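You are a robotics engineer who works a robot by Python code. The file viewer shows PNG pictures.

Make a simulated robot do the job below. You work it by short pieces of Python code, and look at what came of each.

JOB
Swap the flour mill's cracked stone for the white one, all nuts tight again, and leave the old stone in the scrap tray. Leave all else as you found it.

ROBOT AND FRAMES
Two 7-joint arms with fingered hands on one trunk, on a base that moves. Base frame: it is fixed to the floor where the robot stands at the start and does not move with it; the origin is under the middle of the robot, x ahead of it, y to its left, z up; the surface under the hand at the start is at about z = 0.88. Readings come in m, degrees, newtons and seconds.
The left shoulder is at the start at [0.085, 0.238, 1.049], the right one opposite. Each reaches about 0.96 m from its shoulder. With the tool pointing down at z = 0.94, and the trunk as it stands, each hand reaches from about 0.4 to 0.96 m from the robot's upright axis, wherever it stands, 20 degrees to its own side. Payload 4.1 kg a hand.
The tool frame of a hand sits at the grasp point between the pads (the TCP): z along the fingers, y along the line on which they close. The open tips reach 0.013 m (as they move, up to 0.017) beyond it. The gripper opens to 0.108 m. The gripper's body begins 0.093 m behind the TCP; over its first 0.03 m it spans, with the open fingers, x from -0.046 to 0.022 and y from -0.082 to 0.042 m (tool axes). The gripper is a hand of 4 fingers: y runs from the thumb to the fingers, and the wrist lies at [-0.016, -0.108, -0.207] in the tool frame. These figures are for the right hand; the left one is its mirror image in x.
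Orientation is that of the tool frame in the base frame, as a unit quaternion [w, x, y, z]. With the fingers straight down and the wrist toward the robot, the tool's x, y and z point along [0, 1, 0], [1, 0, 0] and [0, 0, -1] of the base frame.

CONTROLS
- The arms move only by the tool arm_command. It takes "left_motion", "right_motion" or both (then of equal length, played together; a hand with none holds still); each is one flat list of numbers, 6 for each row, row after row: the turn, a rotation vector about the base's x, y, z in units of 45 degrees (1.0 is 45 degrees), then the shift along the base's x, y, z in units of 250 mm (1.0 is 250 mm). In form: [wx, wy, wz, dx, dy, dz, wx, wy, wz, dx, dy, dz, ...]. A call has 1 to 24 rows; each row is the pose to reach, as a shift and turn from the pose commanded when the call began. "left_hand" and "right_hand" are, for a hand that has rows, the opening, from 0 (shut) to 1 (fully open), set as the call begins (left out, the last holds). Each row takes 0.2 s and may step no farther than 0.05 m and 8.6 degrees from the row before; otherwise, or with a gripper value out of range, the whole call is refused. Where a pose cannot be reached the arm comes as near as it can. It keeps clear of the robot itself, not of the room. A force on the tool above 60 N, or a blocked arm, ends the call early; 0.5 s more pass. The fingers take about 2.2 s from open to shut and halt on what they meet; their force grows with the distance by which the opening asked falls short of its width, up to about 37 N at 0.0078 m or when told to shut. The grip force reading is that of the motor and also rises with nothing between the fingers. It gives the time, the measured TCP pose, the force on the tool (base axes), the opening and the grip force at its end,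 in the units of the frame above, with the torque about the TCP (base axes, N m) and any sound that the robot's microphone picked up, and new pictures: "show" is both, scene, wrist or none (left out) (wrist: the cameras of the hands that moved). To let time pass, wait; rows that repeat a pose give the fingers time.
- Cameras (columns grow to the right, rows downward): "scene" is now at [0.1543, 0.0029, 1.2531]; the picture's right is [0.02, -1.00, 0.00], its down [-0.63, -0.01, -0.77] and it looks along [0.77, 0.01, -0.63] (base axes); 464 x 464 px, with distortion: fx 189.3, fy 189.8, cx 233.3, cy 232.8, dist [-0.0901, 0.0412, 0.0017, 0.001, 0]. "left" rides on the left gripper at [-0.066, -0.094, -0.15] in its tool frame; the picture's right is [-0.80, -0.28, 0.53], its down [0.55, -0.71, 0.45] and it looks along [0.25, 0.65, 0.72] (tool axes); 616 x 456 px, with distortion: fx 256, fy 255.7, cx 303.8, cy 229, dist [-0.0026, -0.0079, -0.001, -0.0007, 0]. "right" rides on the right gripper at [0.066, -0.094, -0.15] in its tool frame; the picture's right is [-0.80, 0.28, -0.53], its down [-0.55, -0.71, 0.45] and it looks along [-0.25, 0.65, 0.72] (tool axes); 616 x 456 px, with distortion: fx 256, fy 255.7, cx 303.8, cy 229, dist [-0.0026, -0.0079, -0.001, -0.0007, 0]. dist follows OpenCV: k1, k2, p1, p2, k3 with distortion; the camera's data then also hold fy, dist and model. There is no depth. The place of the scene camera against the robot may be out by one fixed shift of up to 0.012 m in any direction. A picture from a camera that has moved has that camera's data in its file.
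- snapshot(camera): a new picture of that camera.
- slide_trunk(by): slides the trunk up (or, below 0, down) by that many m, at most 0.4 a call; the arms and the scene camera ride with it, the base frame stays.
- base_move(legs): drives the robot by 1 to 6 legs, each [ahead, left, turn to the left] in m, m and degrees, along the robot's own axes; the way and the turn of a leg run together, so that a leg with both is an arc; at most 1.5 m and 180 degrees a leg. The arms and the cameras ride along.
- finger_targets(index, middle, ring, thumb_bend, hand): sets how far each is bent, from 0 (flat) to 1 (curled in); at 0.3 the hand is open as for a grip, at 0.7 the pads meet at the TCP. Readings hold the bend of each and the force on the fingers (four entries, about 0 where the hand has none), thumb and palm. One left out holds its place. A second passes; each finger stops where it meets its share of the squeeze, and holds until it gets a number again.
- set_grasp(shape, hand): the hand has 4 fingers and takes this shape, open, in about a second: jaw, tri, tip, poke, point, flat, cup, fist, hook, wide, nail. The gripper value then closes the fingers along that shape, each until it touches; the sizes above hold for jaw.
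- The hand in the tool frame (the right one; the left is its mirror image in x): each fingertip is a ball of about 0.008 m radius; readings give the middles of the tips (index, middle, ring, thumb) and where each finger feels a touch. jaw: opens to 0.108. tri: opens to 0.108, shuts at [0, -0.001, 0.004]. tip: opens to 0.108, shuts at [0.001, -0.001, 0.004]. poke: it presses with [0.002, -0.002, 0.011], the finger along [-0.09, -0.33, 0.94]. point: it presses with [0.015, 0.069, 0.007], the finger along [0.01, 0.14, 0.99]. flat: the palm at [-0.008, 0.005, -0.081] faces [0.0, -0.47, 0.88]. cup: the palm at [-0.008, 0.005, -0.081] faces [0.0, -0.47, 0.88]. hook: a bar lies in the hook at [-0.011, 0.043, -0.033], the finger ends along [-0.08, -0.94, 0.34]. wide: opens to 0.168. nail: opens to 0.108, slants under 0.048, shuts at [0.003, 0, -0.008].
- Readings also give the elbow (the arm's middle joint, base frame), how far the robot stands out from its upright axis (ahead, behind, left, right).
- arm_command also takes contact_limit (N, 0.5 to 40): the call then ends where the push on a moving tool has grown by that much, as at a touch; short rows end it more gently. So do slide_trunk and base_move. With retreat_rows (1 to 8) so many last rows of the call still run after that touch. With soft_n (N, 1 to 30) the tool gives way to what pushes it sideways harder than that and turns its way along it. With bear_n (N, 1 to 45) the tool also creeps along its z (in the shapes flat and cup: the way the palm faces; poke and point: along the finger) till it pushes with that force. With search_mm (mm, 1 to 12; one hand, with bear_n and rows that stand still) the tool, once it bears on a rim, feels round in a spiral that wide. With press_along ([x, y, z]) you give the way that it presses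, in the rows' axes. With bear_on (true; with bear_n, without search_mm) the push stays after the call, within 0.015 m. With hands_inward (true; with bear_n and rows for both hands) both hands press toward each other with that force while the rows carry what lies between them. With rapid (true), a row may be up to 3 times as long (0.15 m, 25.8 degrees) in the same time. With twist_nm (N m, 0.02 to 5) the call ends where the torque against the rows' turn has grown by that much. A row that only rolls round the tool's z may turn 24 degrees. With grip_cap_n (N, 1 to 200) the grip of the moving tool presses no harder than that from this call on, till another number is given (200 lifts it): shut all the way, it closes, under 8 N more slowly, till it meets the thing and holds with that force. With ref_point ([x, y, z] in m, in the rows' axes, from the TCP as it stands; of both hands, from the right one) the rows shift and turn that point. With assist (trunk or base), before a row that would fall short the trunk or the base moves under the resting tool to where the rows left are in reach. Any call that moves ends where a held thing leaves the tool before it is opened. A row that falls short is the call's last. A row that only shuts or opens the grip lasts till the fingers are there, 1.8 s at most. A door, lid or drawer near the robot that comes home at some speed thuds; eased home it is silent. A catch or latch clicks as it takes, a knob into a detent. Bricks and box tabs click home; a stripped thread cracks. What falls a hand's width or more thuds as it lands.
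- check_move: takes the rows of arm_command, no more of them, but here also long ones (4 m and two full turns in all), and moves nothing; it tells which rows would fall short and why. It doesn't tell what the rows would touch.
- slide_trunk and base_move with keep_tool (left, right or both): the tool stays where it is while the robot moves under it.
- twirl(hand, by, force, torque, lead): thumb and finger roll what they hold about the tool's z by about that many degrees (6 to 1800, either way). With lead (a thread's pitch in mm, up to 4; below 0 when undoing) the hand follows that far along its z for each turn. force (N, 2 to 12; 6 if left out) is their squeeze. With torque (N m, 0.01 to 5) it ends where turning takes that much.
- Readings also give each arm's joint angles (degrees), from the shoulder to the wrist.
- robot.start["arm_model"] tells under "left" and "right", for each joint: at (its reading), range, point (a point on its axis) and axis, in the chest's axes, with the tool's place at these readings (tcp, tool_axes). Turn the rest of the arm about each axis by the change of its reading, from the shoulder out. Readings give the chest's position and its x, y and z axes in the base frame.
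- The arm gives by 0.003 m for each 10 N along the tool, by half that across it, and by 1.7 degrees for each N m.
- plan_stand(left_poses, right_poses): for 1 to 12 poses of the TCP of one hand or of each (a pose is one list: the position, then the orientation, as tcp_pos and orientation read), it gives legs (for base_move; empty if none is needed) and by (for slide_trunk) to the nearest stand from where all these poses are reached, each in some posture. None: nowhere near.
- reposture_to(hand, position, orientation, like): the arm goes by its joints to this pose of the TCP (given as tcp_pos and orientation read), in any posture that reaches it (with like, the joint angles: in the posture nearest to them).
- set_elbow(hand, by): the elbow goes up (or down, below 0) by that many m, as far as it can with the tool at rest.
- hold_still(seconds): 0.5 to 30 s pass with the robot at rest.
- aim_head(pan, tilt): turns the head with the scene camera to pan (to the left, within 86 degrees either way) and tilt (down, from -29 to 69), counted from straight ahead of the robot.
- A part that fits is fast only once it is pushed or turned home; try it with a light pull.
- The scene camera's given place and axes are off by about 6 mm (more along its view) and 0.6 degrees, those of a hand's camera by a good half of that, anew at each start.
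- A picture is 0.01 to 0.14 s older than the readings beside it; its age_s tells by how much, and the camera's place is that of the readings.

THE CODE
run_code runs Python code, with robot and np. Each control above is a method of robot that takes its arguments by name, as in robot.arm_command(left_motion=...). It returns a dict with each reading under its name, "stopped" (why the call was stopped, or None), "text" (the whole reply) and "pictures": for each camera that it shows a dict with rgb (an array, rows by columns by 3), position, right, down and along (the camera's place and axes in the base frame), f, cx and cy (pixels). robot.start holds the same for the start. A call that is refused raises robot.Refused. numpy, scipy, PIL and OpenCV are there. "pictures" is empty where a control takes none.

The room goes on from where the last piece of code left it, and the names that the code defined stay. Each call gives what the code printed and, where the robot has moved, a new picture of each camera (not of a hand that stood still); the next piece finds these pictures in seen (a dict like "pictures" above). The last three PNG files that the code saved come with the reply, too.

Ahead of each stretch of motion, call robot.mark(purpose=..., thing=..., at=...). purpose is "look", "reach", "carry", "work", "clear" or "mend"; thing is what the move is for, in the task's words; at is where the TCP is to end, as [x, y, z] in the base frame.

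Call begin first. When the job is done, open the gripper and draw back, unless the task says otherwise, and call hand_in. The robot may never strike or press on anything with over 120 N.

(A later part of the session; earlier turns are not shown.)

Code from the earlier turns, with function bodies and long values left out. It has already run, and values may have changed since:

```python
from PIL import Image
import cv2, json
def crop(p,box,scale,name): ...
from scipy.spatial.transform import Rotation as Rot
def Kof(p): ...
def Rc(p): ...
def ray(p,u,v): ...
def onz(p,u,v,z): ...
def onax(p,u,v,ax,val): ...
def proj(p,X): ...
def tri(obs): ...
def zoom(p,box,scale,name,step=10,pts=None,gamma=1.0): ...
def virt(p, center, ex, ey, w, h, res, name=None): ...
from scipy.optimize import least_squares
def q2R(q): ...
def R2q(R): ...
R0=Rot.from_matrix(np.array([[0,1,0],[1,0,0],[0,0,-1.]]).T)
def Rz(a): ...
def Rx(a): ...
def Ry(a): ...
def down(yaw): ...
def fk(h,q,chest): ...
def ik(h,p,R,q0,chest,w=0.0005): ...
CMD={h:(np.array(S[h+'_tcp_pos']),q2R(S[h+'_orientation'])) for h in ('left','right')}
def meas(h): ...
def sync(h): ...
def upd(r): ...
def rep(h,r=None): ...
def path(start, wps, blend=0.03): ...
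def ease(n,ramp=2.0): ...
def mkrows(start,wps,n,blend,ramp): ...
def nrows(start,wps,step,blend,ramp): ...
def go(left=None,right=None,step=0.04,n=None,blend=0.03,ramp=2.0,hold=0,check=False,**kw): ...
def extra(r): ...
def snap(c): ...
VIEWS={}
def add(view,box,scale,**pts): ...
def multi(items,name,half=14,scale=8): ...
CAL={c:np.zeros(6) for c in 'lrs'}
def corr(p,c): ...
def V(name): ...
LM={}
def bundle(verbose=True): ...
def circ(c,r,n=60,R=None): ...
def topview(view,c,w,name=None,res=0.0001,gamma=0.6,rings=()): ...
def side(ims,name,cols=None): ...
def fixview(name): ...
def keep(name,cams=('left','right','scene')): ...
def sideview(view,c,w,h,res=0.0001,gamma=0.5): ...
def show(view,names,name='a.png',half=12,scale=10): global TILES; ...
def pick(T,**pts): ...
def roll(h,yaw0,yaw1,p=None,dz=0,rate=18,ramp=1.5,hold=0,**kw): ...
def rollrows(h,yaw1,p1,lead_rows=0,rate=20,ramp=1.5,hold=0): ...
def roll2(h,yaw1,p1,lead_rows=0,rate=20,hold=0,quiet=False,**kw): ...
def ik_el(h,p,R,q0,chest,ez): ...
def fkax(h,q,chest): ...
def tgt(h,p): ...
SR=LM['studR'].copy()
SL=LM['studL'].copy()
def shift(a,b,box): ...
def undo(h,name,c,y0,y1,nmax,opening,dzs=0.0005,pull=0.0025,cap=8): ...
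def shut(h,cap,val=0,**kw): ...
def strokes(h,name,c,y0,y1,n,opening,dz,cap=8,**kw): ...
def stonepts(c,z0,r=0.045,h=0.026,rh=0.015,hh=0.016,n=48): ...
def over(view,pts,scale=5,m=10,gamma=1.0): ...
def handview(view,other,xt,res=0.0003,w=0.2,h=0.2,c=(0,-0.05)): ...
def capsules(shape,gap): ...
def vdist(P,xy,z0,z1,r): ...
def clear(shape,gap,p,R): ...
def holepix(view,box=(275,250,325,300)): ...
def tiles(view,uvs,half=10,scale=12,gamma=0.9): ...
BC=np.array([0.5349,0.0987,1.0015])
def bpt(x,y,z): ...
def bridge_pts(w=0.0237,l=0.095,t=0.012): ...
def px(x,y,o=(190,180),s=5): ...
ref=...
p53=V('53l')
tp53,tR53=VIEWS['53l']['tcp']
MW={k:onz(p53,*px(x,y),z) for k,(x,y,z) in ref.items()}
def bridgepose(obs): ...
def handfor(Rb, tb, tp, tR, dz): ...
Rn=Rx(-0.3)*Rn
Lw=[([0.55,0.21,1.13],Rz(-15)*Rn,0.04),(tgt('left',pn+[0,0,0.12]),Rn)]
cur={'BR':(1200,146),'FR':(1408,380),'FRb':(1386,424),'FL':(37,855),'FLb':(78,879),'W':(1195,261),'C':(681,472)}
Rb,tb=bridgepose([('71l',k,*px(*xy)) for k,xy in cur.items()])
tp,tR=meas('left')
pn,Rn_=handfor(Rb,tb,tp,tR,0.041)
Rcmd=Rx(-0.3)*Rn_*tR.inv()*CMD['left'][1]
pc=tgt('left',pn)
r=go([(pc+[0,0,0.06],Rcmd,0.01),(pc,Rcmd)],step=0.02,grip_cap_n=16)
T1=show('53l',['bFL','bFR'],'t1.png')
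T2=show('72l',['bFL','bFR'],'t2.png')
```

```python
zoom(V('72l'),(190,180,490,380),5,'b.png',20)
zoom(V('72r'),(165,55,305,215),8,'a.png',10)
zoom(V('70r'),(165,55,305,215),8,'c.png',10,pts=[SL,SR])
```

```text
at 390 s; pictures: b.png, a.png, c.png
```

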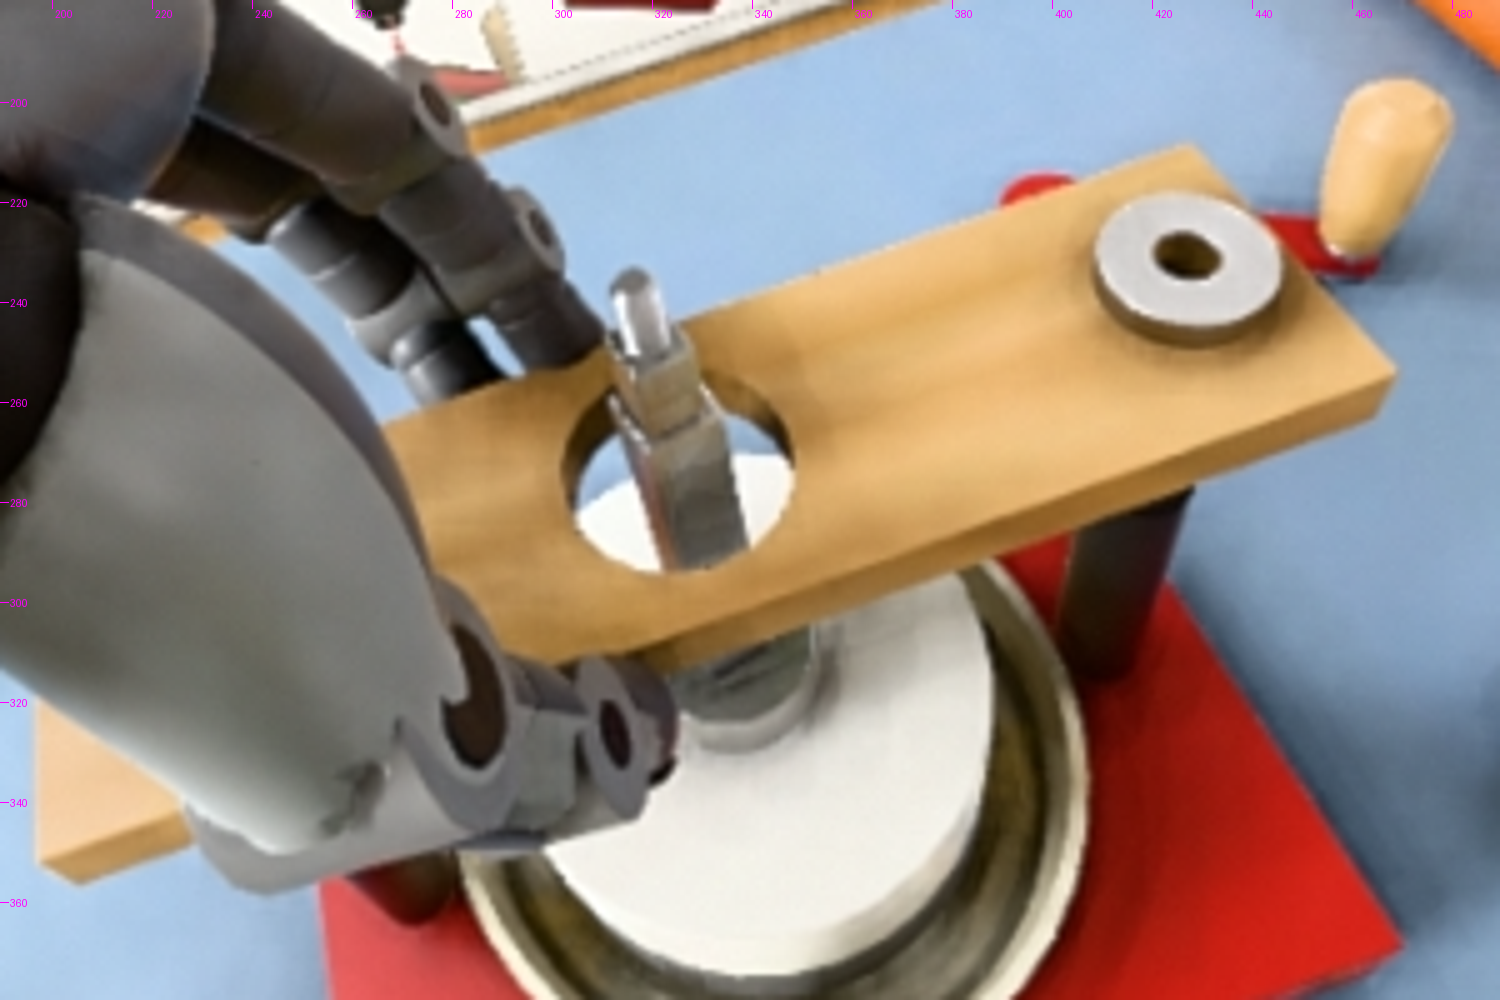

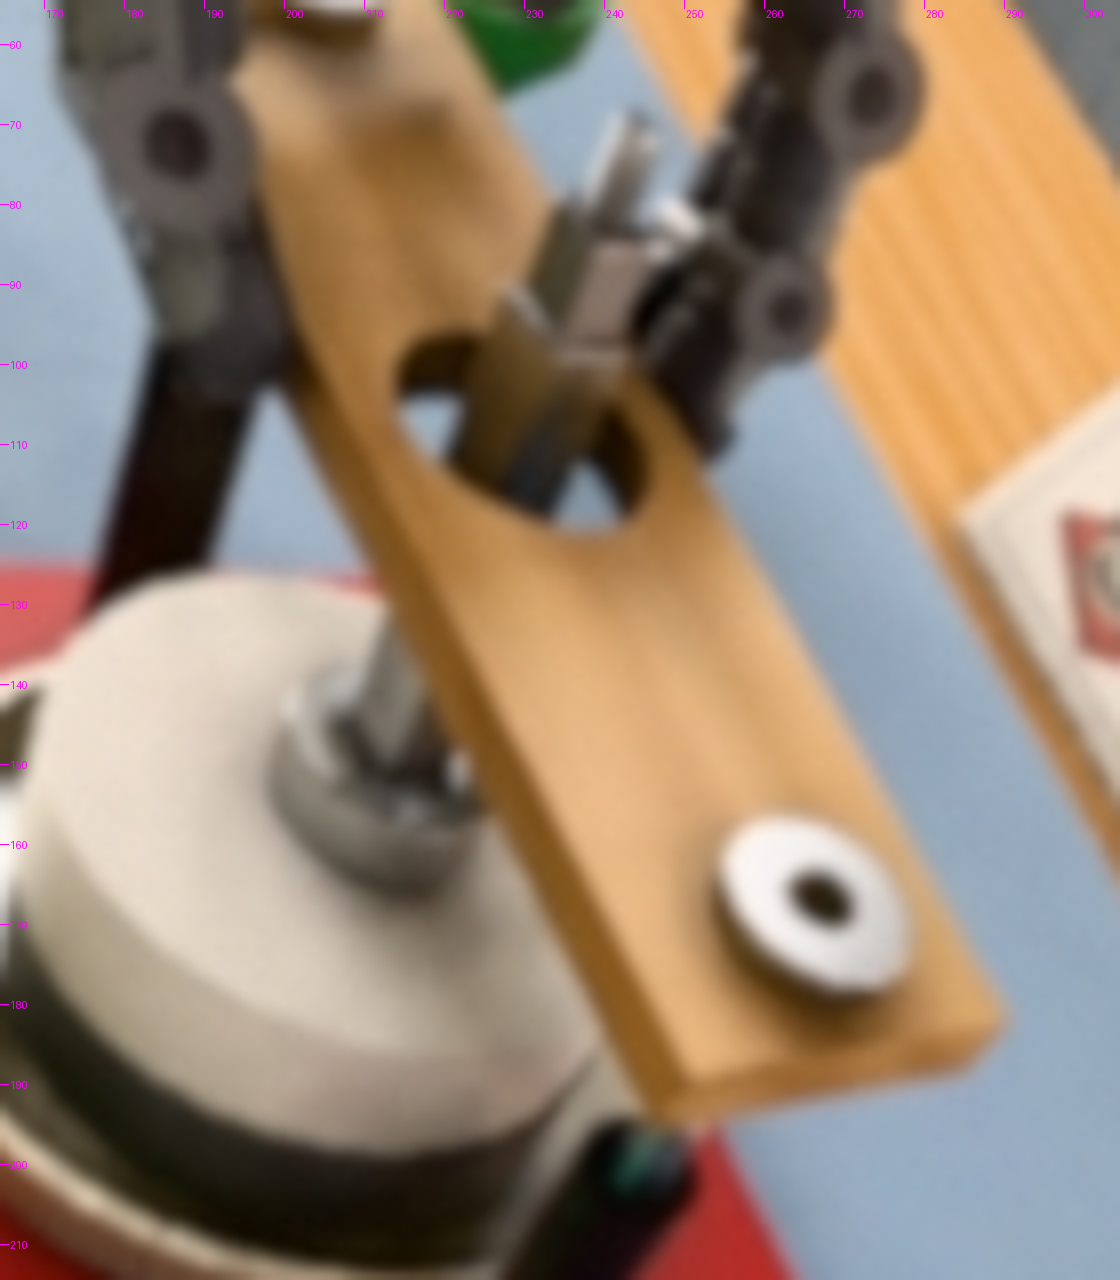

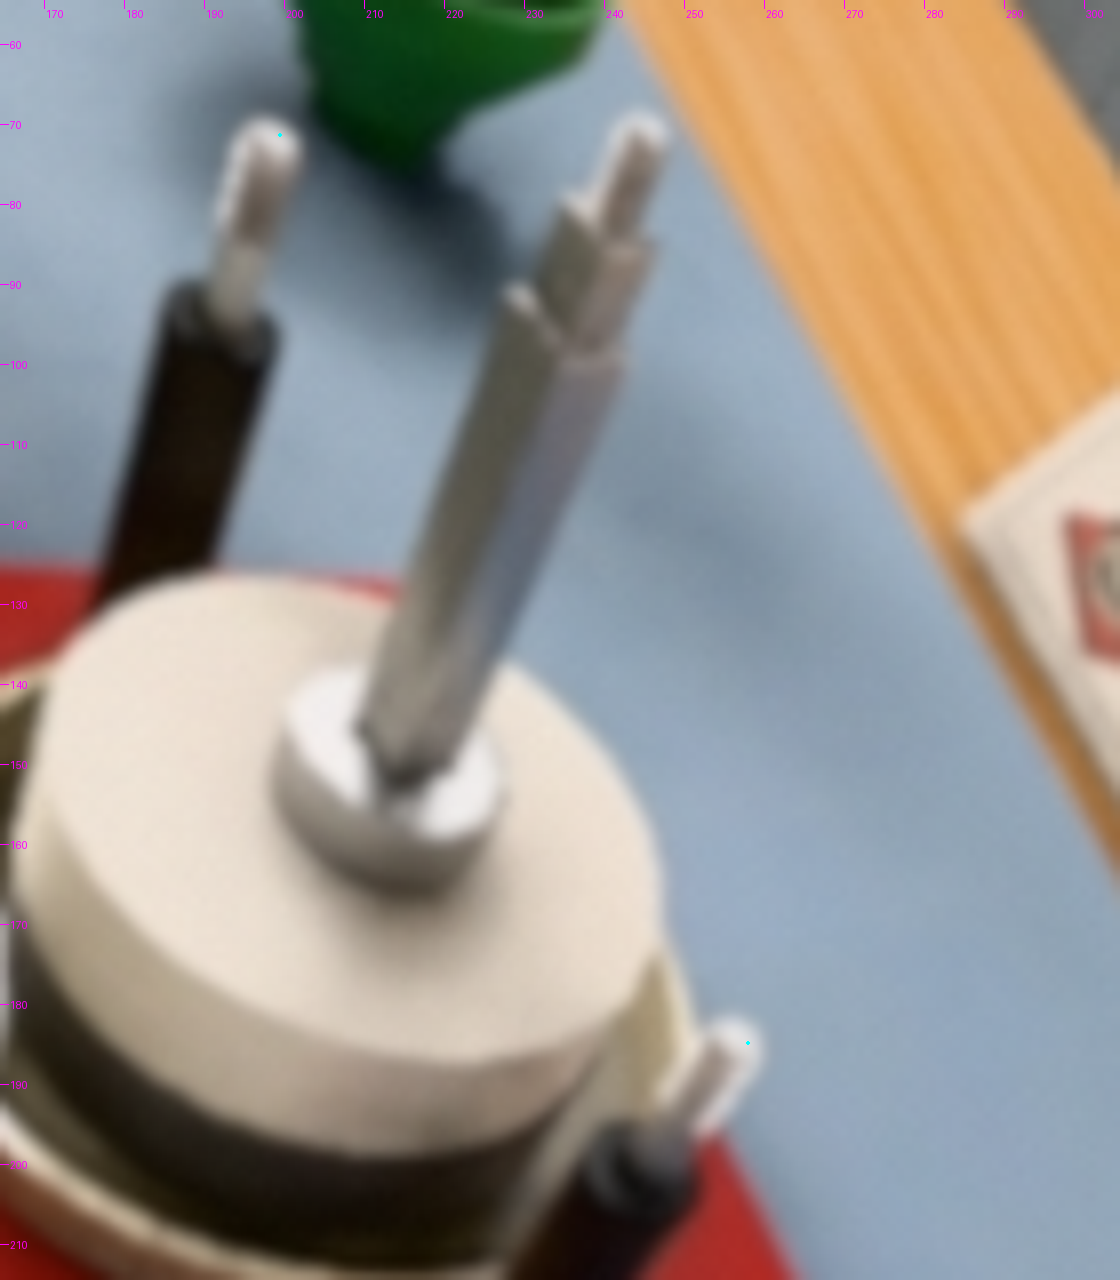

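```python
TA=show('53l',['shBR','shTL','shTR'],'t1.png');TB=show('72l',['shBR','shTL','shTR'],'t2.png')
TC=show('72r',['bFL','bFR','bBR','shTL','shTR'],'t3.png');TD=show('53r',['bFL','bFR','bBR','shTL','shBL'],'t4.png')
for k in ('BR','FR','FRb','W','C'): LM['g_'+k]=MW[k]
TE=show('53r',['g_BR','g_FR','g_FRb','studR','g_W'],'t5.png')
side([Image.open(f't{i}.png') for i in range(1,6)],'a.png',1)
```

```text
at 390 s; pictures: t4.png, t5.png, a.png
```

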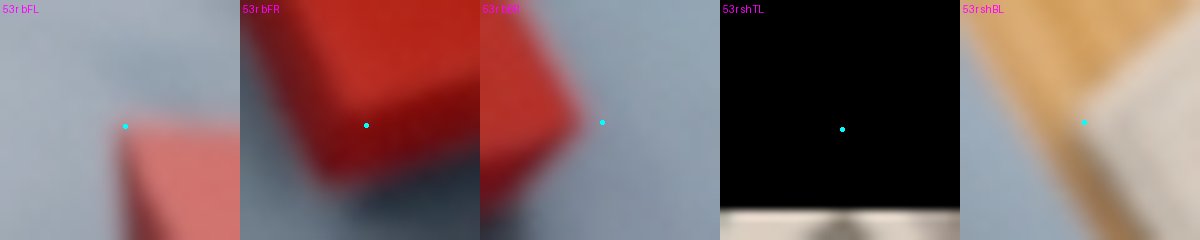

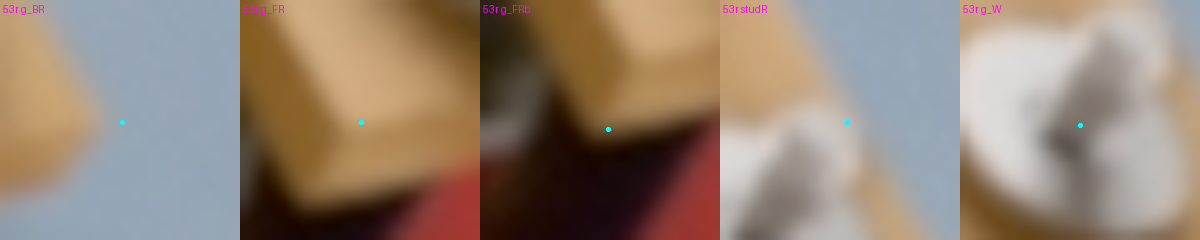

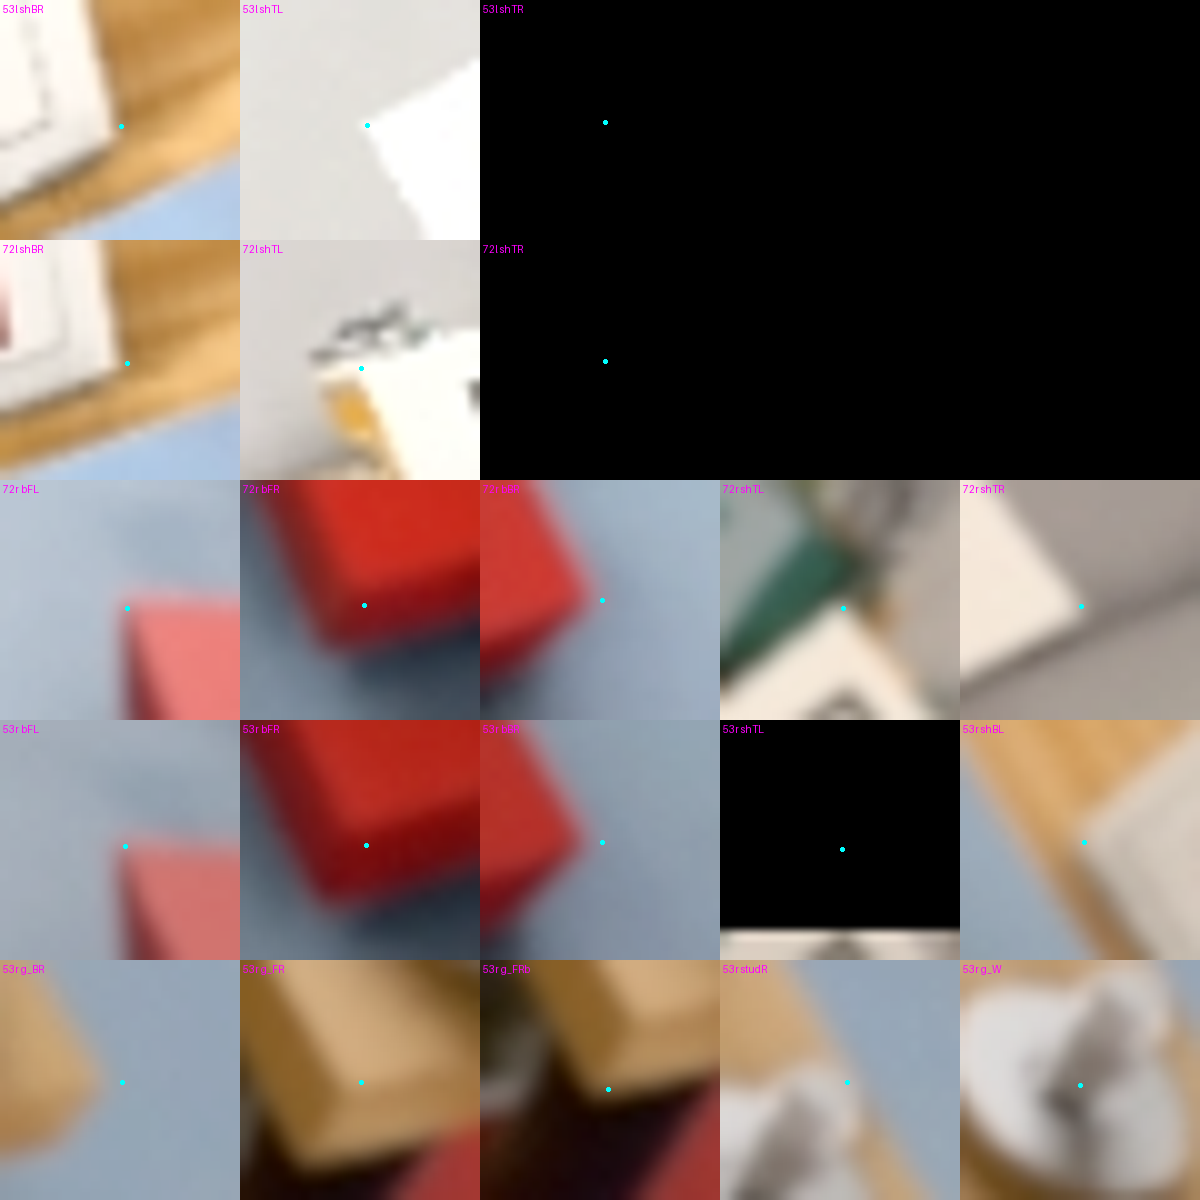

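```python
def tp_(T,k,x,y):
    view,u0,w0,i,half,scale=T[k];W=2*half*scale
    return (view,k,u0+(x-i%5*W)/scale-.5,w0+(y%W)/scale-.5)
STAT=[tp_(T1,'bFL',92,128),tp_(T1,'bFR',342,142),tp_(T2,'bFL',101,127),tp_(T2,'bFR',342,121),
 tp_(TA,'shBR',119,144),tp_(TA,'shTL',363,122),tp_(TB,'shBR',121,372),
 tp_(TC,'bFL',122,597),tp_(TC,'bFR',352,593),tp_(TC,'bBR',594,591),tp_(TC,'shTL',840,604),tp_(TC,'shTR',1085,607),
 tp_(TD,'bFL',116,838),tp_(TD,'bFR',352,836),tp_(TD,'bBR',586,839),tp_(TD,'shBL',1075,838),
 ('72r','shBL',*px(958,521,(165,55),8)),('72r','studL',*px(268,140,(165,55),8)),('72r','studR',*px(733,1043,(165,55),8)),
 ('53l','studR',*px(1192,124)),tp_(TE,'studR',822,1095)]
BREF=[('53l',k,*px(x,y)) for k,(x,y,z) in ref.items() if k!='W']+[(a,b[2:],c,d) for a,b,c,d in (tp_(TE,'g_BR',104,1078),tp_(TE,'g_FR',344,1098),tp_(TE,'g_FRb',594,1108))]
def solve_bridge(STAT,BCUR):
    sn=sorted({o[1] for o in STAT}); bn=list(MW); vs=sorted({o[0] for o in STAT+BREF+BCUR})
    tp,tR=VIEWS[BCUR[0][0]]['tcp']
    x0=np.r_[np.zeros(3),0,0,tp[2]-1.001,np.zeros(6*len(vs)+3*len(sn)+3*len(bn))]
    def f(x):
        R=Rot.from_rotvec(x[:3]);o=6;P={}
        for i,v in enumerate(vs): P[v]=corr(VIEWS[v],CAL[v[-1]]+x[o+6*i:o+6*i+6])
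        pri=[x[o:o+6*len(vs)]/np.tile([.0008]*3+[.002]*3,len(vs))]; o+=6*len(vs)
        L={k:LM[k]+x[o+3*i:o+3*i+3] for i,k in enumerate(sn)}; pri.append(x[o:o+3*len(sn)]/0.003); o+=3*len(sn)
        B={k:MW[k]+x[o+3*i:o+3*i+3] for i,k in enumerate(bn)}; pri.append(x[o:]/np.tile([.002,.002,.0004],len(bn)))
        e=[proj(P[v],L[k])[0]-[u,w] for v,k,u,w in STAT]+[proj(P[v],B[k])[0]-[u,w] for v,k,u,w in BREF]+[proj(P[v],BC+R.apply(B[k]-BC)+x[3:6])[0]-[u,w] for v,k,u,w in BCUR]
        f.L=L;f.B=B;f.e=e
        return np.concatenate([np.ravel(e)/0.4]+pri)
    s=least_squares(f,x0,loss='soft_l1',f_scale=2,x_scale=0.001); f(s.x)
    sd=np.sqrt(np.diag(np.linalg.inv(s.jac.T@s.jac)))[:6]
    R=Rot.from_rotvec(s.x[:3]);t=s.x[3:6]
    print('rot',np.round(np.degrees(s.x[:3]),2),'+-',np.round(np.degrees(sd[:3]),2),'t mm',np.round(t*1000,1),'+-',np.round(sd[3:]*1000,1))
    print('big',[(o[0],o[1],np.round(e,1)) for o,e in zip(STAT+BREF+BCUR,f.e) if np.abs(e).max()>0.7])
    for n,y in (('R',-0.0776),('L',0.0776)):
        h=bpt(0,y,-0.012); print('hole',n,'offset mm',np.round((BC+R.apply(h-BC)+t-h)*1000,1))
    print('studs',f.L['studR'],f.L['studL'],'washer',f.B['W'])
    return R,t
cur={'BR':(1190,143),'FR':(1397,372),'FRb':(1376,416),'FL':(37,860),'FLb':(79,886),'W':(1188,255),'C':(678,470)}
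BCUR=[('72l',k,*px(*xy)) for k,xy in cur.items()]+[('72r',k,*px(*xy,(165,55),8)) for k,xy in {'FR':(690,1083),'BR':(1008,1015),'FRb':(660,1130),'W':(821,899),'C':(520,432)}.items()]
Rb,tb=solve_bridge(STAT,BCUR)
```

```text
rot [ 0.22 -0.99  0.9 ] +- [0.31 0.69 0.19] t mm [-0.4  1.4 41.3] +- [0.3 0.3 0.5]
big [('53r', 'FRb', array([ 0.3, -0.8])), ('72r', 'FR', array([ 0.3, -0.7]))]
hole R offset mm [ 1.1  1.5 41. ]
hole L offset mm [-1.4  1.4 41.5]
studs [0.536  0.0216 1.0215] [0.5332 0.1761 1.023 ] washer [0.5359 0.0214 1.0076]
at 390 s; pictures: none, as the robot has not moved
```

```python
def track(obs,newview,win=11):
    out=[]
    for v,k,u,w in obs:
        nv=newview+v[-1]
        a=cv2.cvtColor(VIEWS[v]['rgb'],cv2.COLOR_RGB2LAB).astype(np.float32);b=cv2.cvtColor(VIEWS[nv]['rgb'],cv2.COLOR_RGB2LAB).astype(np.float32)
        S_=6; hw=win//2; sr=9
        def patch(im,h):
            g=np.arange(-h*S_,h*S_+1)/S_; U,Vv=np.meshgrid(u+g,w+g); return cv2.remap(im,U.astype(np.float32),Vv.astype(np.float32),cv2.INTER_CUBIC)
        m=cv2.matchTemplate(patch(b,hw+sr),patch(a,hw),cv2.TM_CCOEFF_NORMED); _,mx,_,loc=cv2.minMaxLoc(m)
        d=np.array(loc)/S_-sr
        if mx>0.85: out.append((nv,k,u+d[0],w+d[1]))
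        print(nv,k,np.round(d,1),round(mx,2),end='; ')
    print(); return out
def correct(Rb,tb,dz,gain=1.0,wy=0.6):
    rv=Rb.as_rotvec()*[gain,gain*wy,gain]; Rc_=Rot.from_rotvec(rv).inv()
    p0,R0_=CMD['left']; c=BC+tb
    return np.array([BC[0],BC[1],BC[2]+dz])+Rc_.apply(p0-c), Rc_*R0_
pc,Rcmd=correct(Rb,tb,0.0372)
r=go([(pc,Rcmd)],n=2)
keep('73')
S73=track([o for o in STAT if o[0][:2]=='72' and o[1][:4]!='stud'],'73'); B73=track(BCUR,'73')
Rb,tb=solve_bridge(STAT+S73,B73)
```

```text
left t 392.6 p [0.5335 0.1182 1.0378] rpy [-22.6  -1.    1.1] F [0.0, 0.4, -0.6] T [0.0, 0.01, 0.0] gap 0.0411 gf 16.0 ff [7.2, 7.2, 0.0, 0.0, 14.5, 0.0] stop None
73l bFL [-2.2  0. ] 0.99; 73l bFR [-3.2 -5.2] 1.0; 73l shBR [-5.8 -3.8] 0.98; 73r bFL [0. 0.] 1.0; 73r bFR [0. 0.] 1.0; 73r bBR [0. 0.] 1.0; 73r shTL [0. 0.] 1.0; 73r shTR [0. 0.] 1.0; 73r shBL [0.2 0. ] 1.0; 
73l BR [2.2 1.5] 0.98; 73l FR [1.8 3. ] 0.97; 73l FRb [1.5 2.7] 0.97; 73l FL [-0.2 -1.5] 0.99; 73l FLb [ 0.  -1.8] 0.99; 73l W [1.8 2. ] 0.99; 73l C [-1.7  1.7] 0.94; 73r FR [-4.  2.] 0.97; 73r BR [-2.8  3.2] 0.99; 73r FRb [-3.7  1.5] 0.87; 73r W [-3.   2.8] 1.0; 73r C [-1.   2.3] 0.97; 
rot [-0.94 -0.37 -1.64] +- [0.33 0.74 0.2 ] t mm [-1.   0.3 37.7] +- [0.3 0.4 0.6]
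big [('53r', 'FRb', array([ 0.3, -0.9])), ('73r', 'FR', array([-0.1, -1.1])), ('73r', 'FRb', array([-1.1,  0.7]))]
hole R offset mm [-3.1  0.1 38.9]
hole L offset mm [ 1.4  0.1 36.4]
studs [0.536  0.0216 1.0214] [0.533  0.176  1.0228] washer [0.5358 0.0208 1.0075]
at 393 s; pictures: scene, left
```

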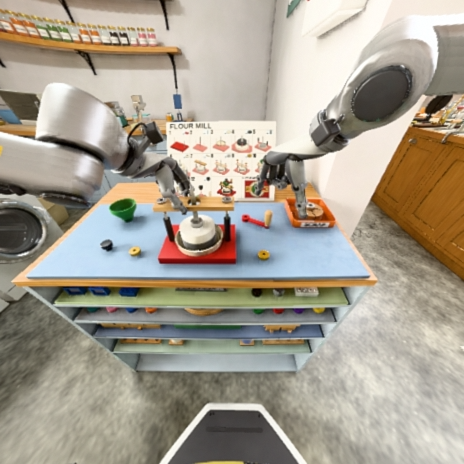

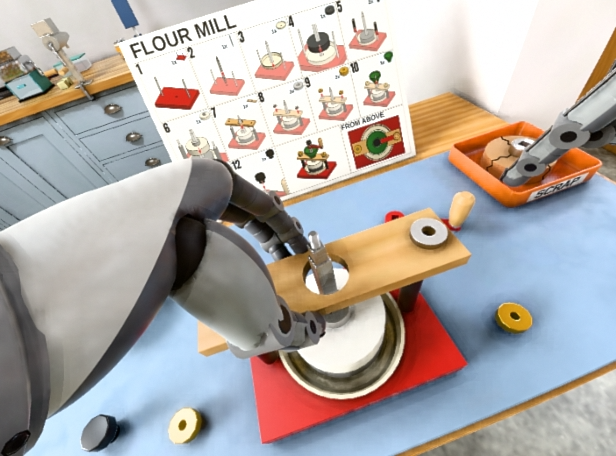

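```python
Rb_=Rot.from_rotvec(Rb.as_rotvec()*[0.7,0.0,0.9])
pc,Rcmd=correct(Rb_,tb,0.037)
r=go([(pc,Rcmd)],n=1)
keep('74')
S74=track(S73,'74'); B74=track(B73,'74')
Rb,tb=solve_bridge(STAT+S74,B74)
```

```text
left t 395.6 p [0.5351 0.1175 1.0378] rpy [-22.1  -1.4   2.7] F [0.3, 1.0, -1.6] T [-0.02, -0.01, -0.02] gap 0.0416 gf 16.0 ff [6.8, 7.4, 0.0, 0.0, 14.2, 0.1] stop None
74l bFL [-0.5 -1.2] 0.99; 74l bFR [3.7 5. ] 0.99; 74l shBR [7.8 0. ] 0.99; 74r bFL [0. 0.] 1.0; 74r bFR [0. 0.] 1.0; 74r bBR [0. 0.] 1.0; 74r shTL [ 0.2 -0.2] 1.0; 74r shTR [0. 0.] 1.0; 74r shBL [0. 0.] 1.0; 
74l BR [ 0.3 -1.7] 0.99; 74l FR [ 0.7 -1.7] 0.99; 74l FRb [ 0.8 -1.5] 0.98; 74l FL [0.5 0.5] 0.99; 74l FLb [0.7 0.3] 0.99; 74l W [ 0.2 -1.3] 0.99; 74l C [ 0.7 -0.2] 0.98; 74r FR [2.8 0.7] 0.99; 74r BR [ 1.8 -0.3] 0.99; 74r FRb [2.2 0.2] 0.96; 74r W [2.2 0.5] 1.0; 74r C [-0.2  0.7] 0.98; 
rot [-0.83 -0.55  0.12] +- [0.34 0.73 0.2 ] t mm [ 0.1  0.4 37.1] +- [0.3 0.4 0.5]
big [('53l', 'C', array([-0.2,  0.8])), ('53r', 'FRb', array([ 0.2, -1. ])), ('74r', 'FR', array([ 0.1, -1.1])), ('74r', 'FRb', array([-0.3,  1. ]))]
hole R offset mm [ 0.3  0.3 38.2]
hole L offset mm [ 0.   0.3 35.9]
studs [0.5361 0.0215 1.0215] [0.5332 0.176  1.0229] washer [0.5361 0.0207 1.0074]
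at 396 s; pictures: scene
```

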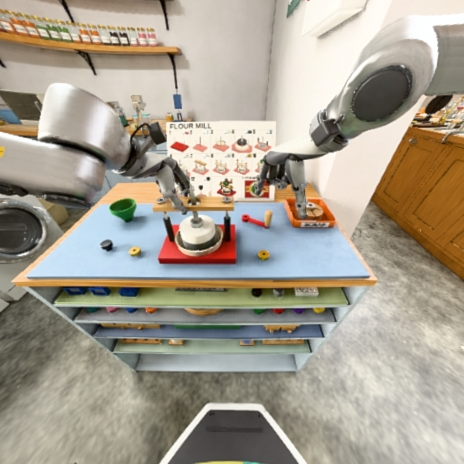

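```python
p,Rcmd=CMD['left']
r=go([(p+[0,-0.0002,-0.012],Rcmd)],n=5,ramp=1,contact_limit=2.5)
keep('75')
ims=[]
for v in ('74l','75l'):
    zoom(VIEWS[v],(190,190,490,370),3,'t.png',20); ims.append(Image.open('t.png').copy())
side(ims,'b.png')
side([sideview(v,[0.534,0.1,1.02],0.22,0.12,res=0.0003) for v in ('74r','75r','74s','75s')],'a.png',2)
```

```text
left t 399.4 p [0.5334 0.1174 1.0256] rpy [-22.1  -1.3   2.8] F [0.3, 0.7, -0.1] T [0.03, 0.01, -0.04] gap 0.0416 gf 15.7 ff [6.9, 8.0, 0.0, 0.0, 14.0, 0.0] stop None
at 400 s; pictures: scene, left, t.png, b.png, a.png
```

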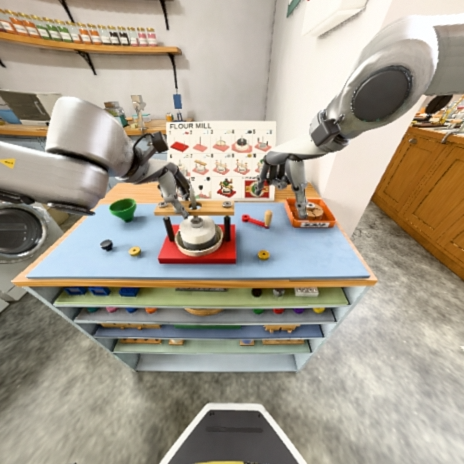

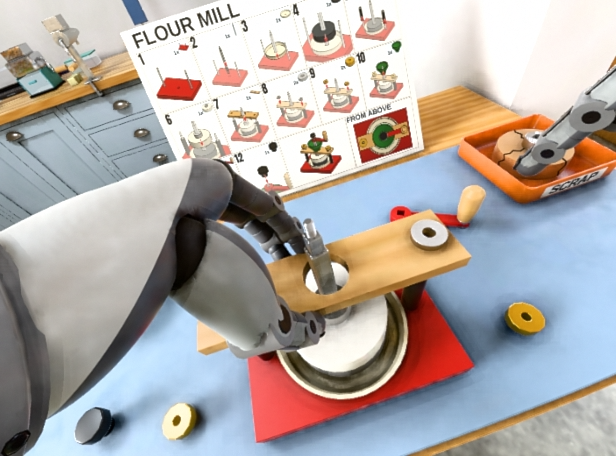

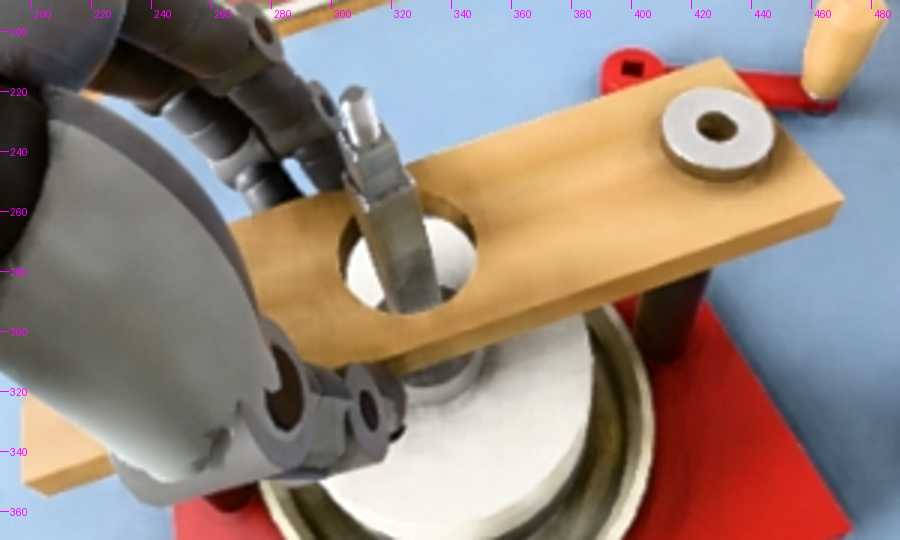

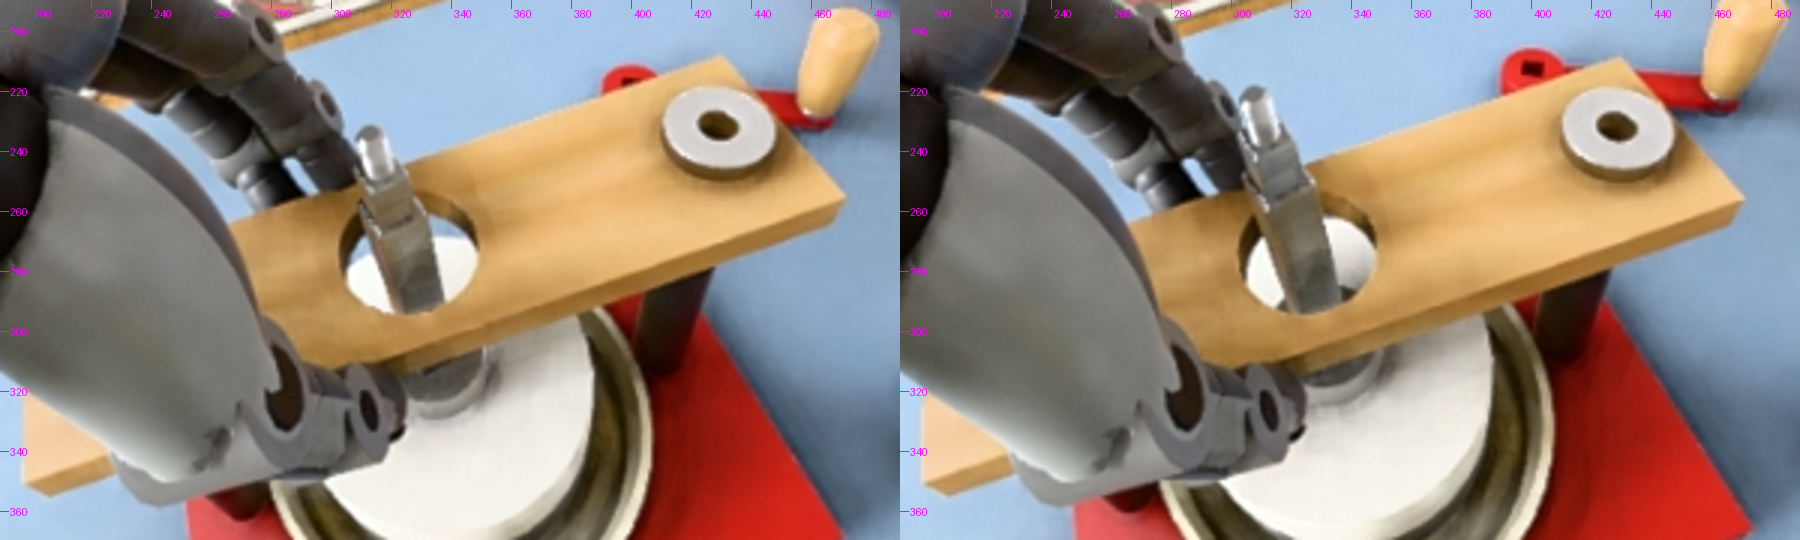

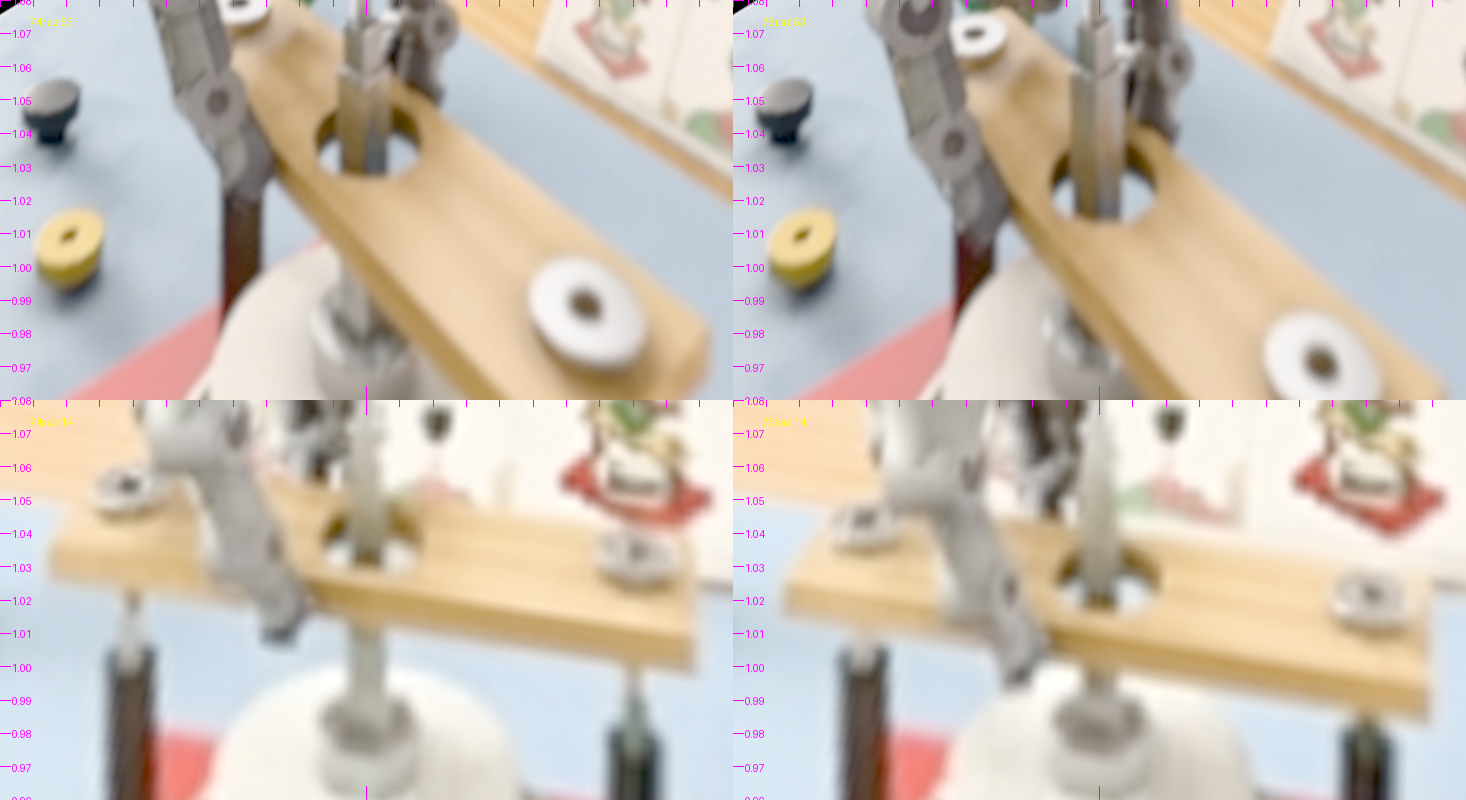

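```python
p,Rcmd=CMD['left']
r=go([(p+[0,0,-0.009],Rcmd)],n=4,ramp=1,contact_limit=2.5)
keep('76')
ims=[]
for v in ('75l','76l'):
    zoom(VIEWS[v],(395,200,480,270),6,'t.png',20); ims.append(Image.open('t.png').copy())
side(ims+[sideview(v,SL+[0,0,0.003],0.05,0.042) for v in ('75r','76r')],'b.png',2)
```

```text
left t 403.1 p [0.5336 0.1184 1.0166] rpy [-22.   -1.3   2.7] F [0.6, -0.6, -0.4] T [0.06, 0.02, -0.07] gap 0.0414 gf 16.0 ff [6.7, 8.5, 0.0, 0.0, 14.4, 0.0] stop None
at 403 s; pictures: scene, left, t.png, b.png
```

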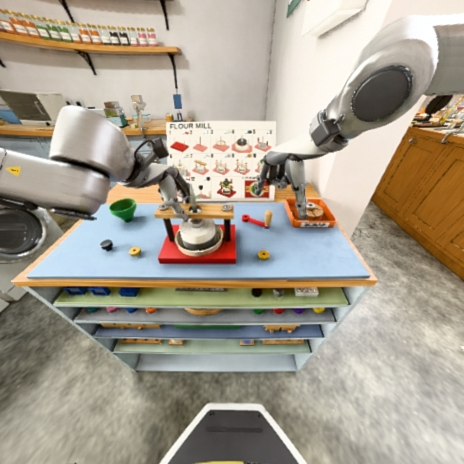

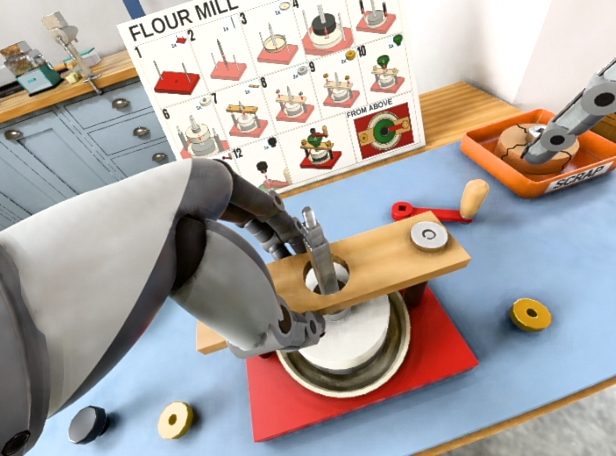

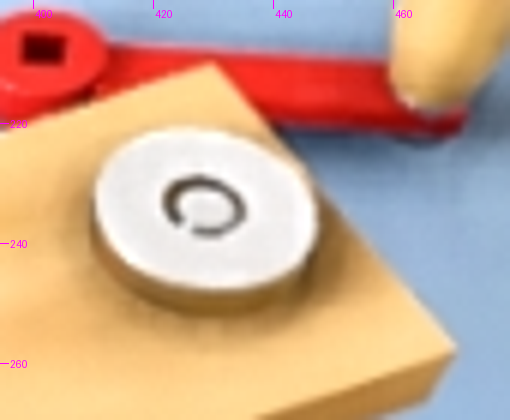

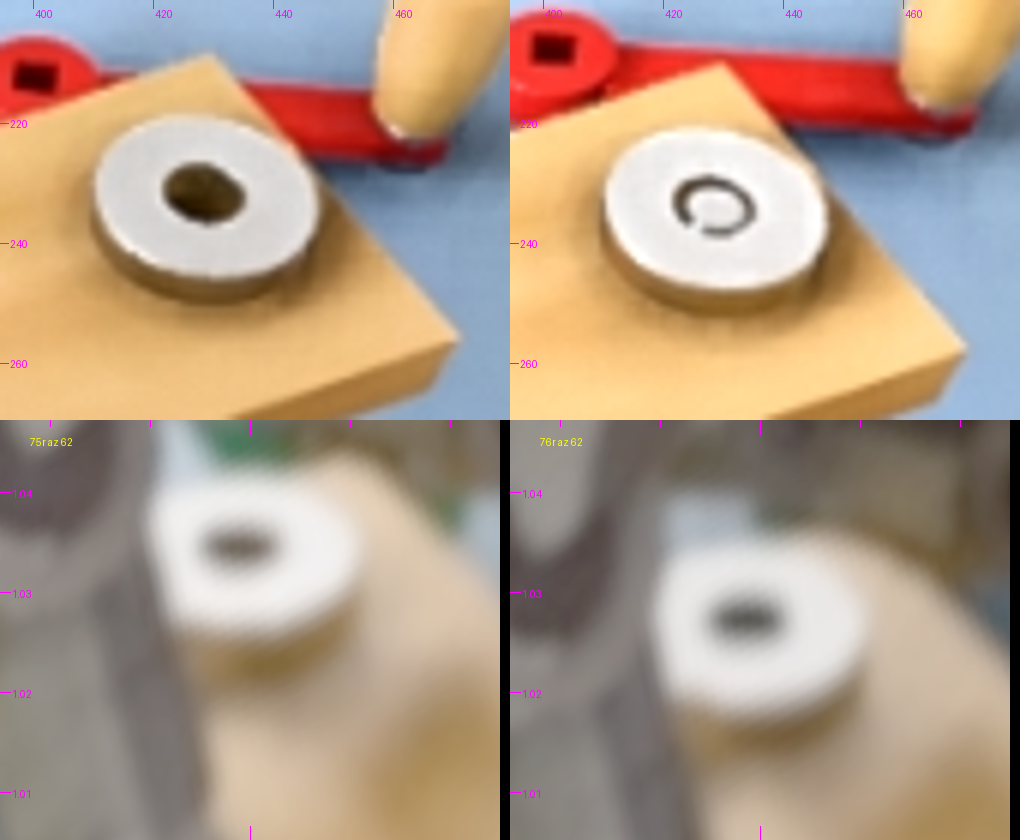

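```python
p,Rcmd=CMD['left']
r=go([(p+[0,0,-0.022],Rcmd)],n=8,ramp=1,contact_limit=4.5)
keep('77')
side([sideview(v,[0.534,0.1,1.01],0.22,0.12,res=0.0003) for v in ('77r','77l','77s','53s')],'a.png',2)
```

```text
left t 407.6 p [0.5343 0.1174 1.0013] rpy [-22.1  -1.2   2.6] F [0.8, 0.2, 0.9] T [0.0, 0.02, -0.04] gap 0.0419 gf 15.8 ff [7.0, 8.5, 0.0, 0.0, 14.6, 0.1] stop stopped in row 8 (left hand): the force on the tool changed by as much as was asked; the commanded pose now lies on the row's line, as far along as the tool got
at 408 s; pictures: scene, left, a.png
```

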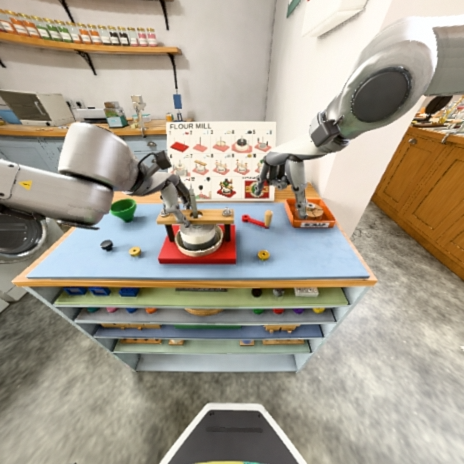

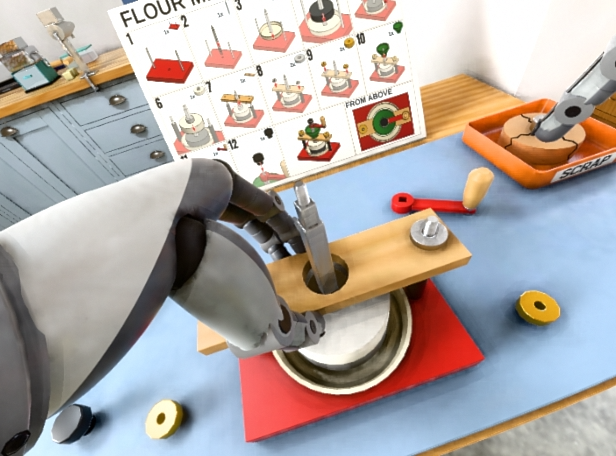

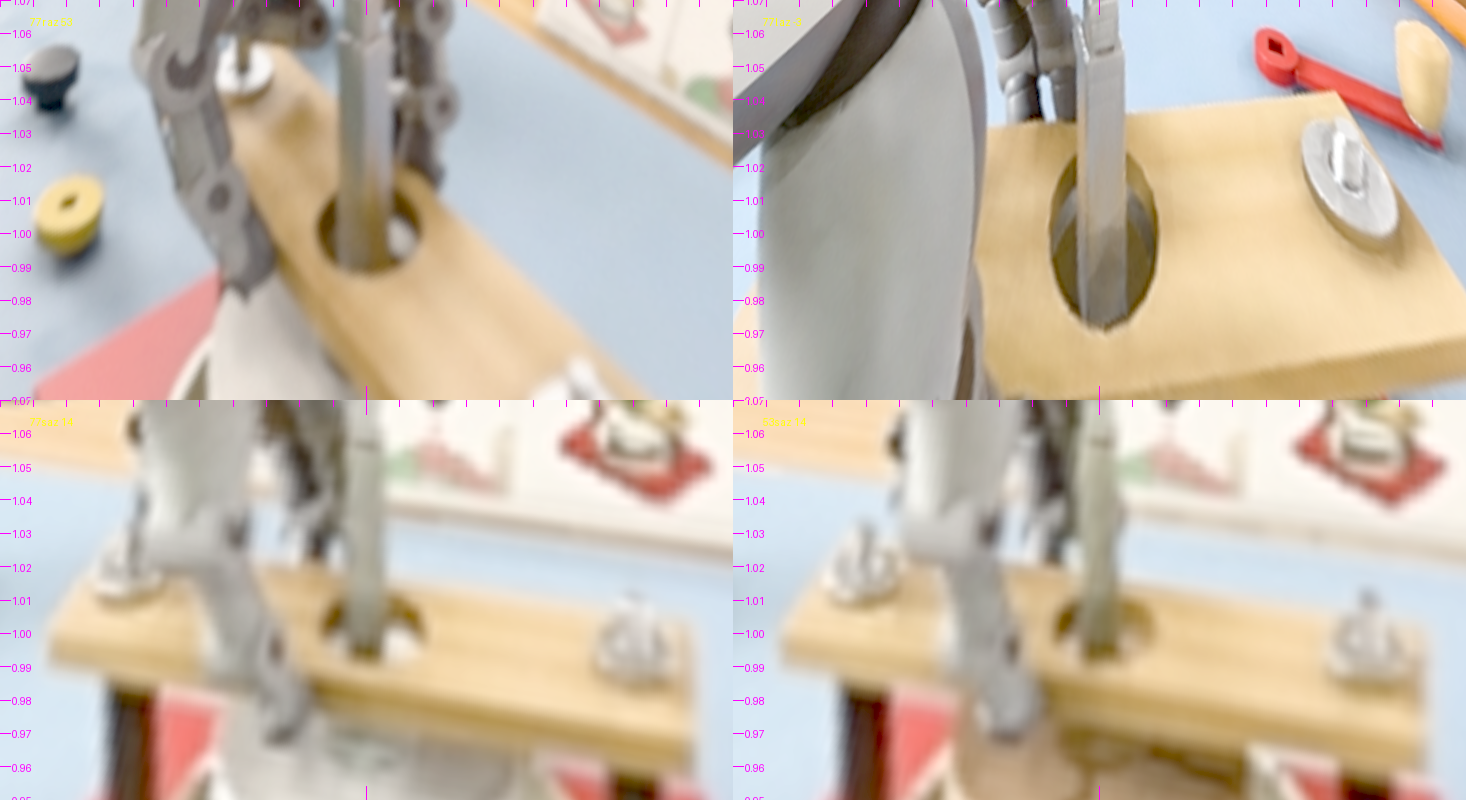

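```python
robot.mark(purpose='clear',thing='bridge',at=[0.505,0.28,1.03])
r=upd(robot.arm_command(left_motion=[0.]*6,left_hand=0.65)); rep('left')
p,Rcmd=CMD['left']
NR=np.array([0.4922,-0.075,0.9065])
robot.mark(purpose='reach',thing='right nut',at=[0.492,-0.075,0.9055])
Lw=[(p+[0,0.015,0.055],Rcmd,0.02),([0.525,0.21,1.065],Rz(-20)*Rx(-8)*R0),([0.505,0.28,1.035],down(-48))]
Rw=[(tgt('right',NR+[0,0,0.03]),down(42))]
go(Lw,Rw,check=True)
r=go(Lw,Rw,right_hand=0.42); print(r['right_joint angles'],r['right_fingertips'])
keep('78')
side([topview('78r',NR,0.05,rings=[0.0135,0.0035]),topview('70r',NR,0.05,rings=[0.0135,0.0035]),sideview('78l',[0.534,0.1,1.01],0.12,0.15,res=0.0003)],'a.png')
```

```text
left t 409.6 p [0.5342 0.1175 1.0011] rpy [-22.1  -1.2   2.7] F [0.7, 0.7, -0.6] T [0.0, 0.01, 0.01] gap 0.0708 gf 0.1 ff [0.1, 0.0, 0.0, 0.1, 0.0, 0.0] stop None
12 rows: every row is in reach
left fingertips at the last pose, as now bent (base frame): [[0.526, 0.243, 1.029], [0.541, 0.255, 1.03], [0.519, 0.304, 1.094], [0.48, 0.316, 1.031]]
right fingertips at the last pose, as now bent (base frame): [[0.537, -0.033, 0.933], [0.495, -0.083, 0.987], [0.505, -0.099, 0.996], [0.452, -0.12, 0.934]]
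left t 412.6 p [0.5038 0.2814 1.0351] rpy [  0.3  -0.1 -47.7] F [-0.1, -0.3, 0.1] T [-0.02, -0.01, -0.02] gap 0.0709 gf 0.0 ff [0.0, 0.1, 0.0, 0.1, 0.1, 0.0] stop None
right t 412.6 p [ 0.4924 -0.0751  0.9345] rpy [ 0.3 -0.  42.4] F [0.0, 0.3, 0.2] T [-0.02, -0.02, 0.03] gap 0.0462 gf 0.2 ff [0.1, 0.0, 0.0, 0.0, 0.1, 0.0] stop None
[101.6, 68.1, -83.9, 121.7, -93.0, 51.5, -140.5] [[-0.0002, 0.03, 0.0051], [-0.0084, -0.004, -0.0512], [-0.0269, -0.0072, -0.0591], [-0.0035, -0.0297, 0.0035]]
at 413 s; pictures: scene, right, left, a.png
```

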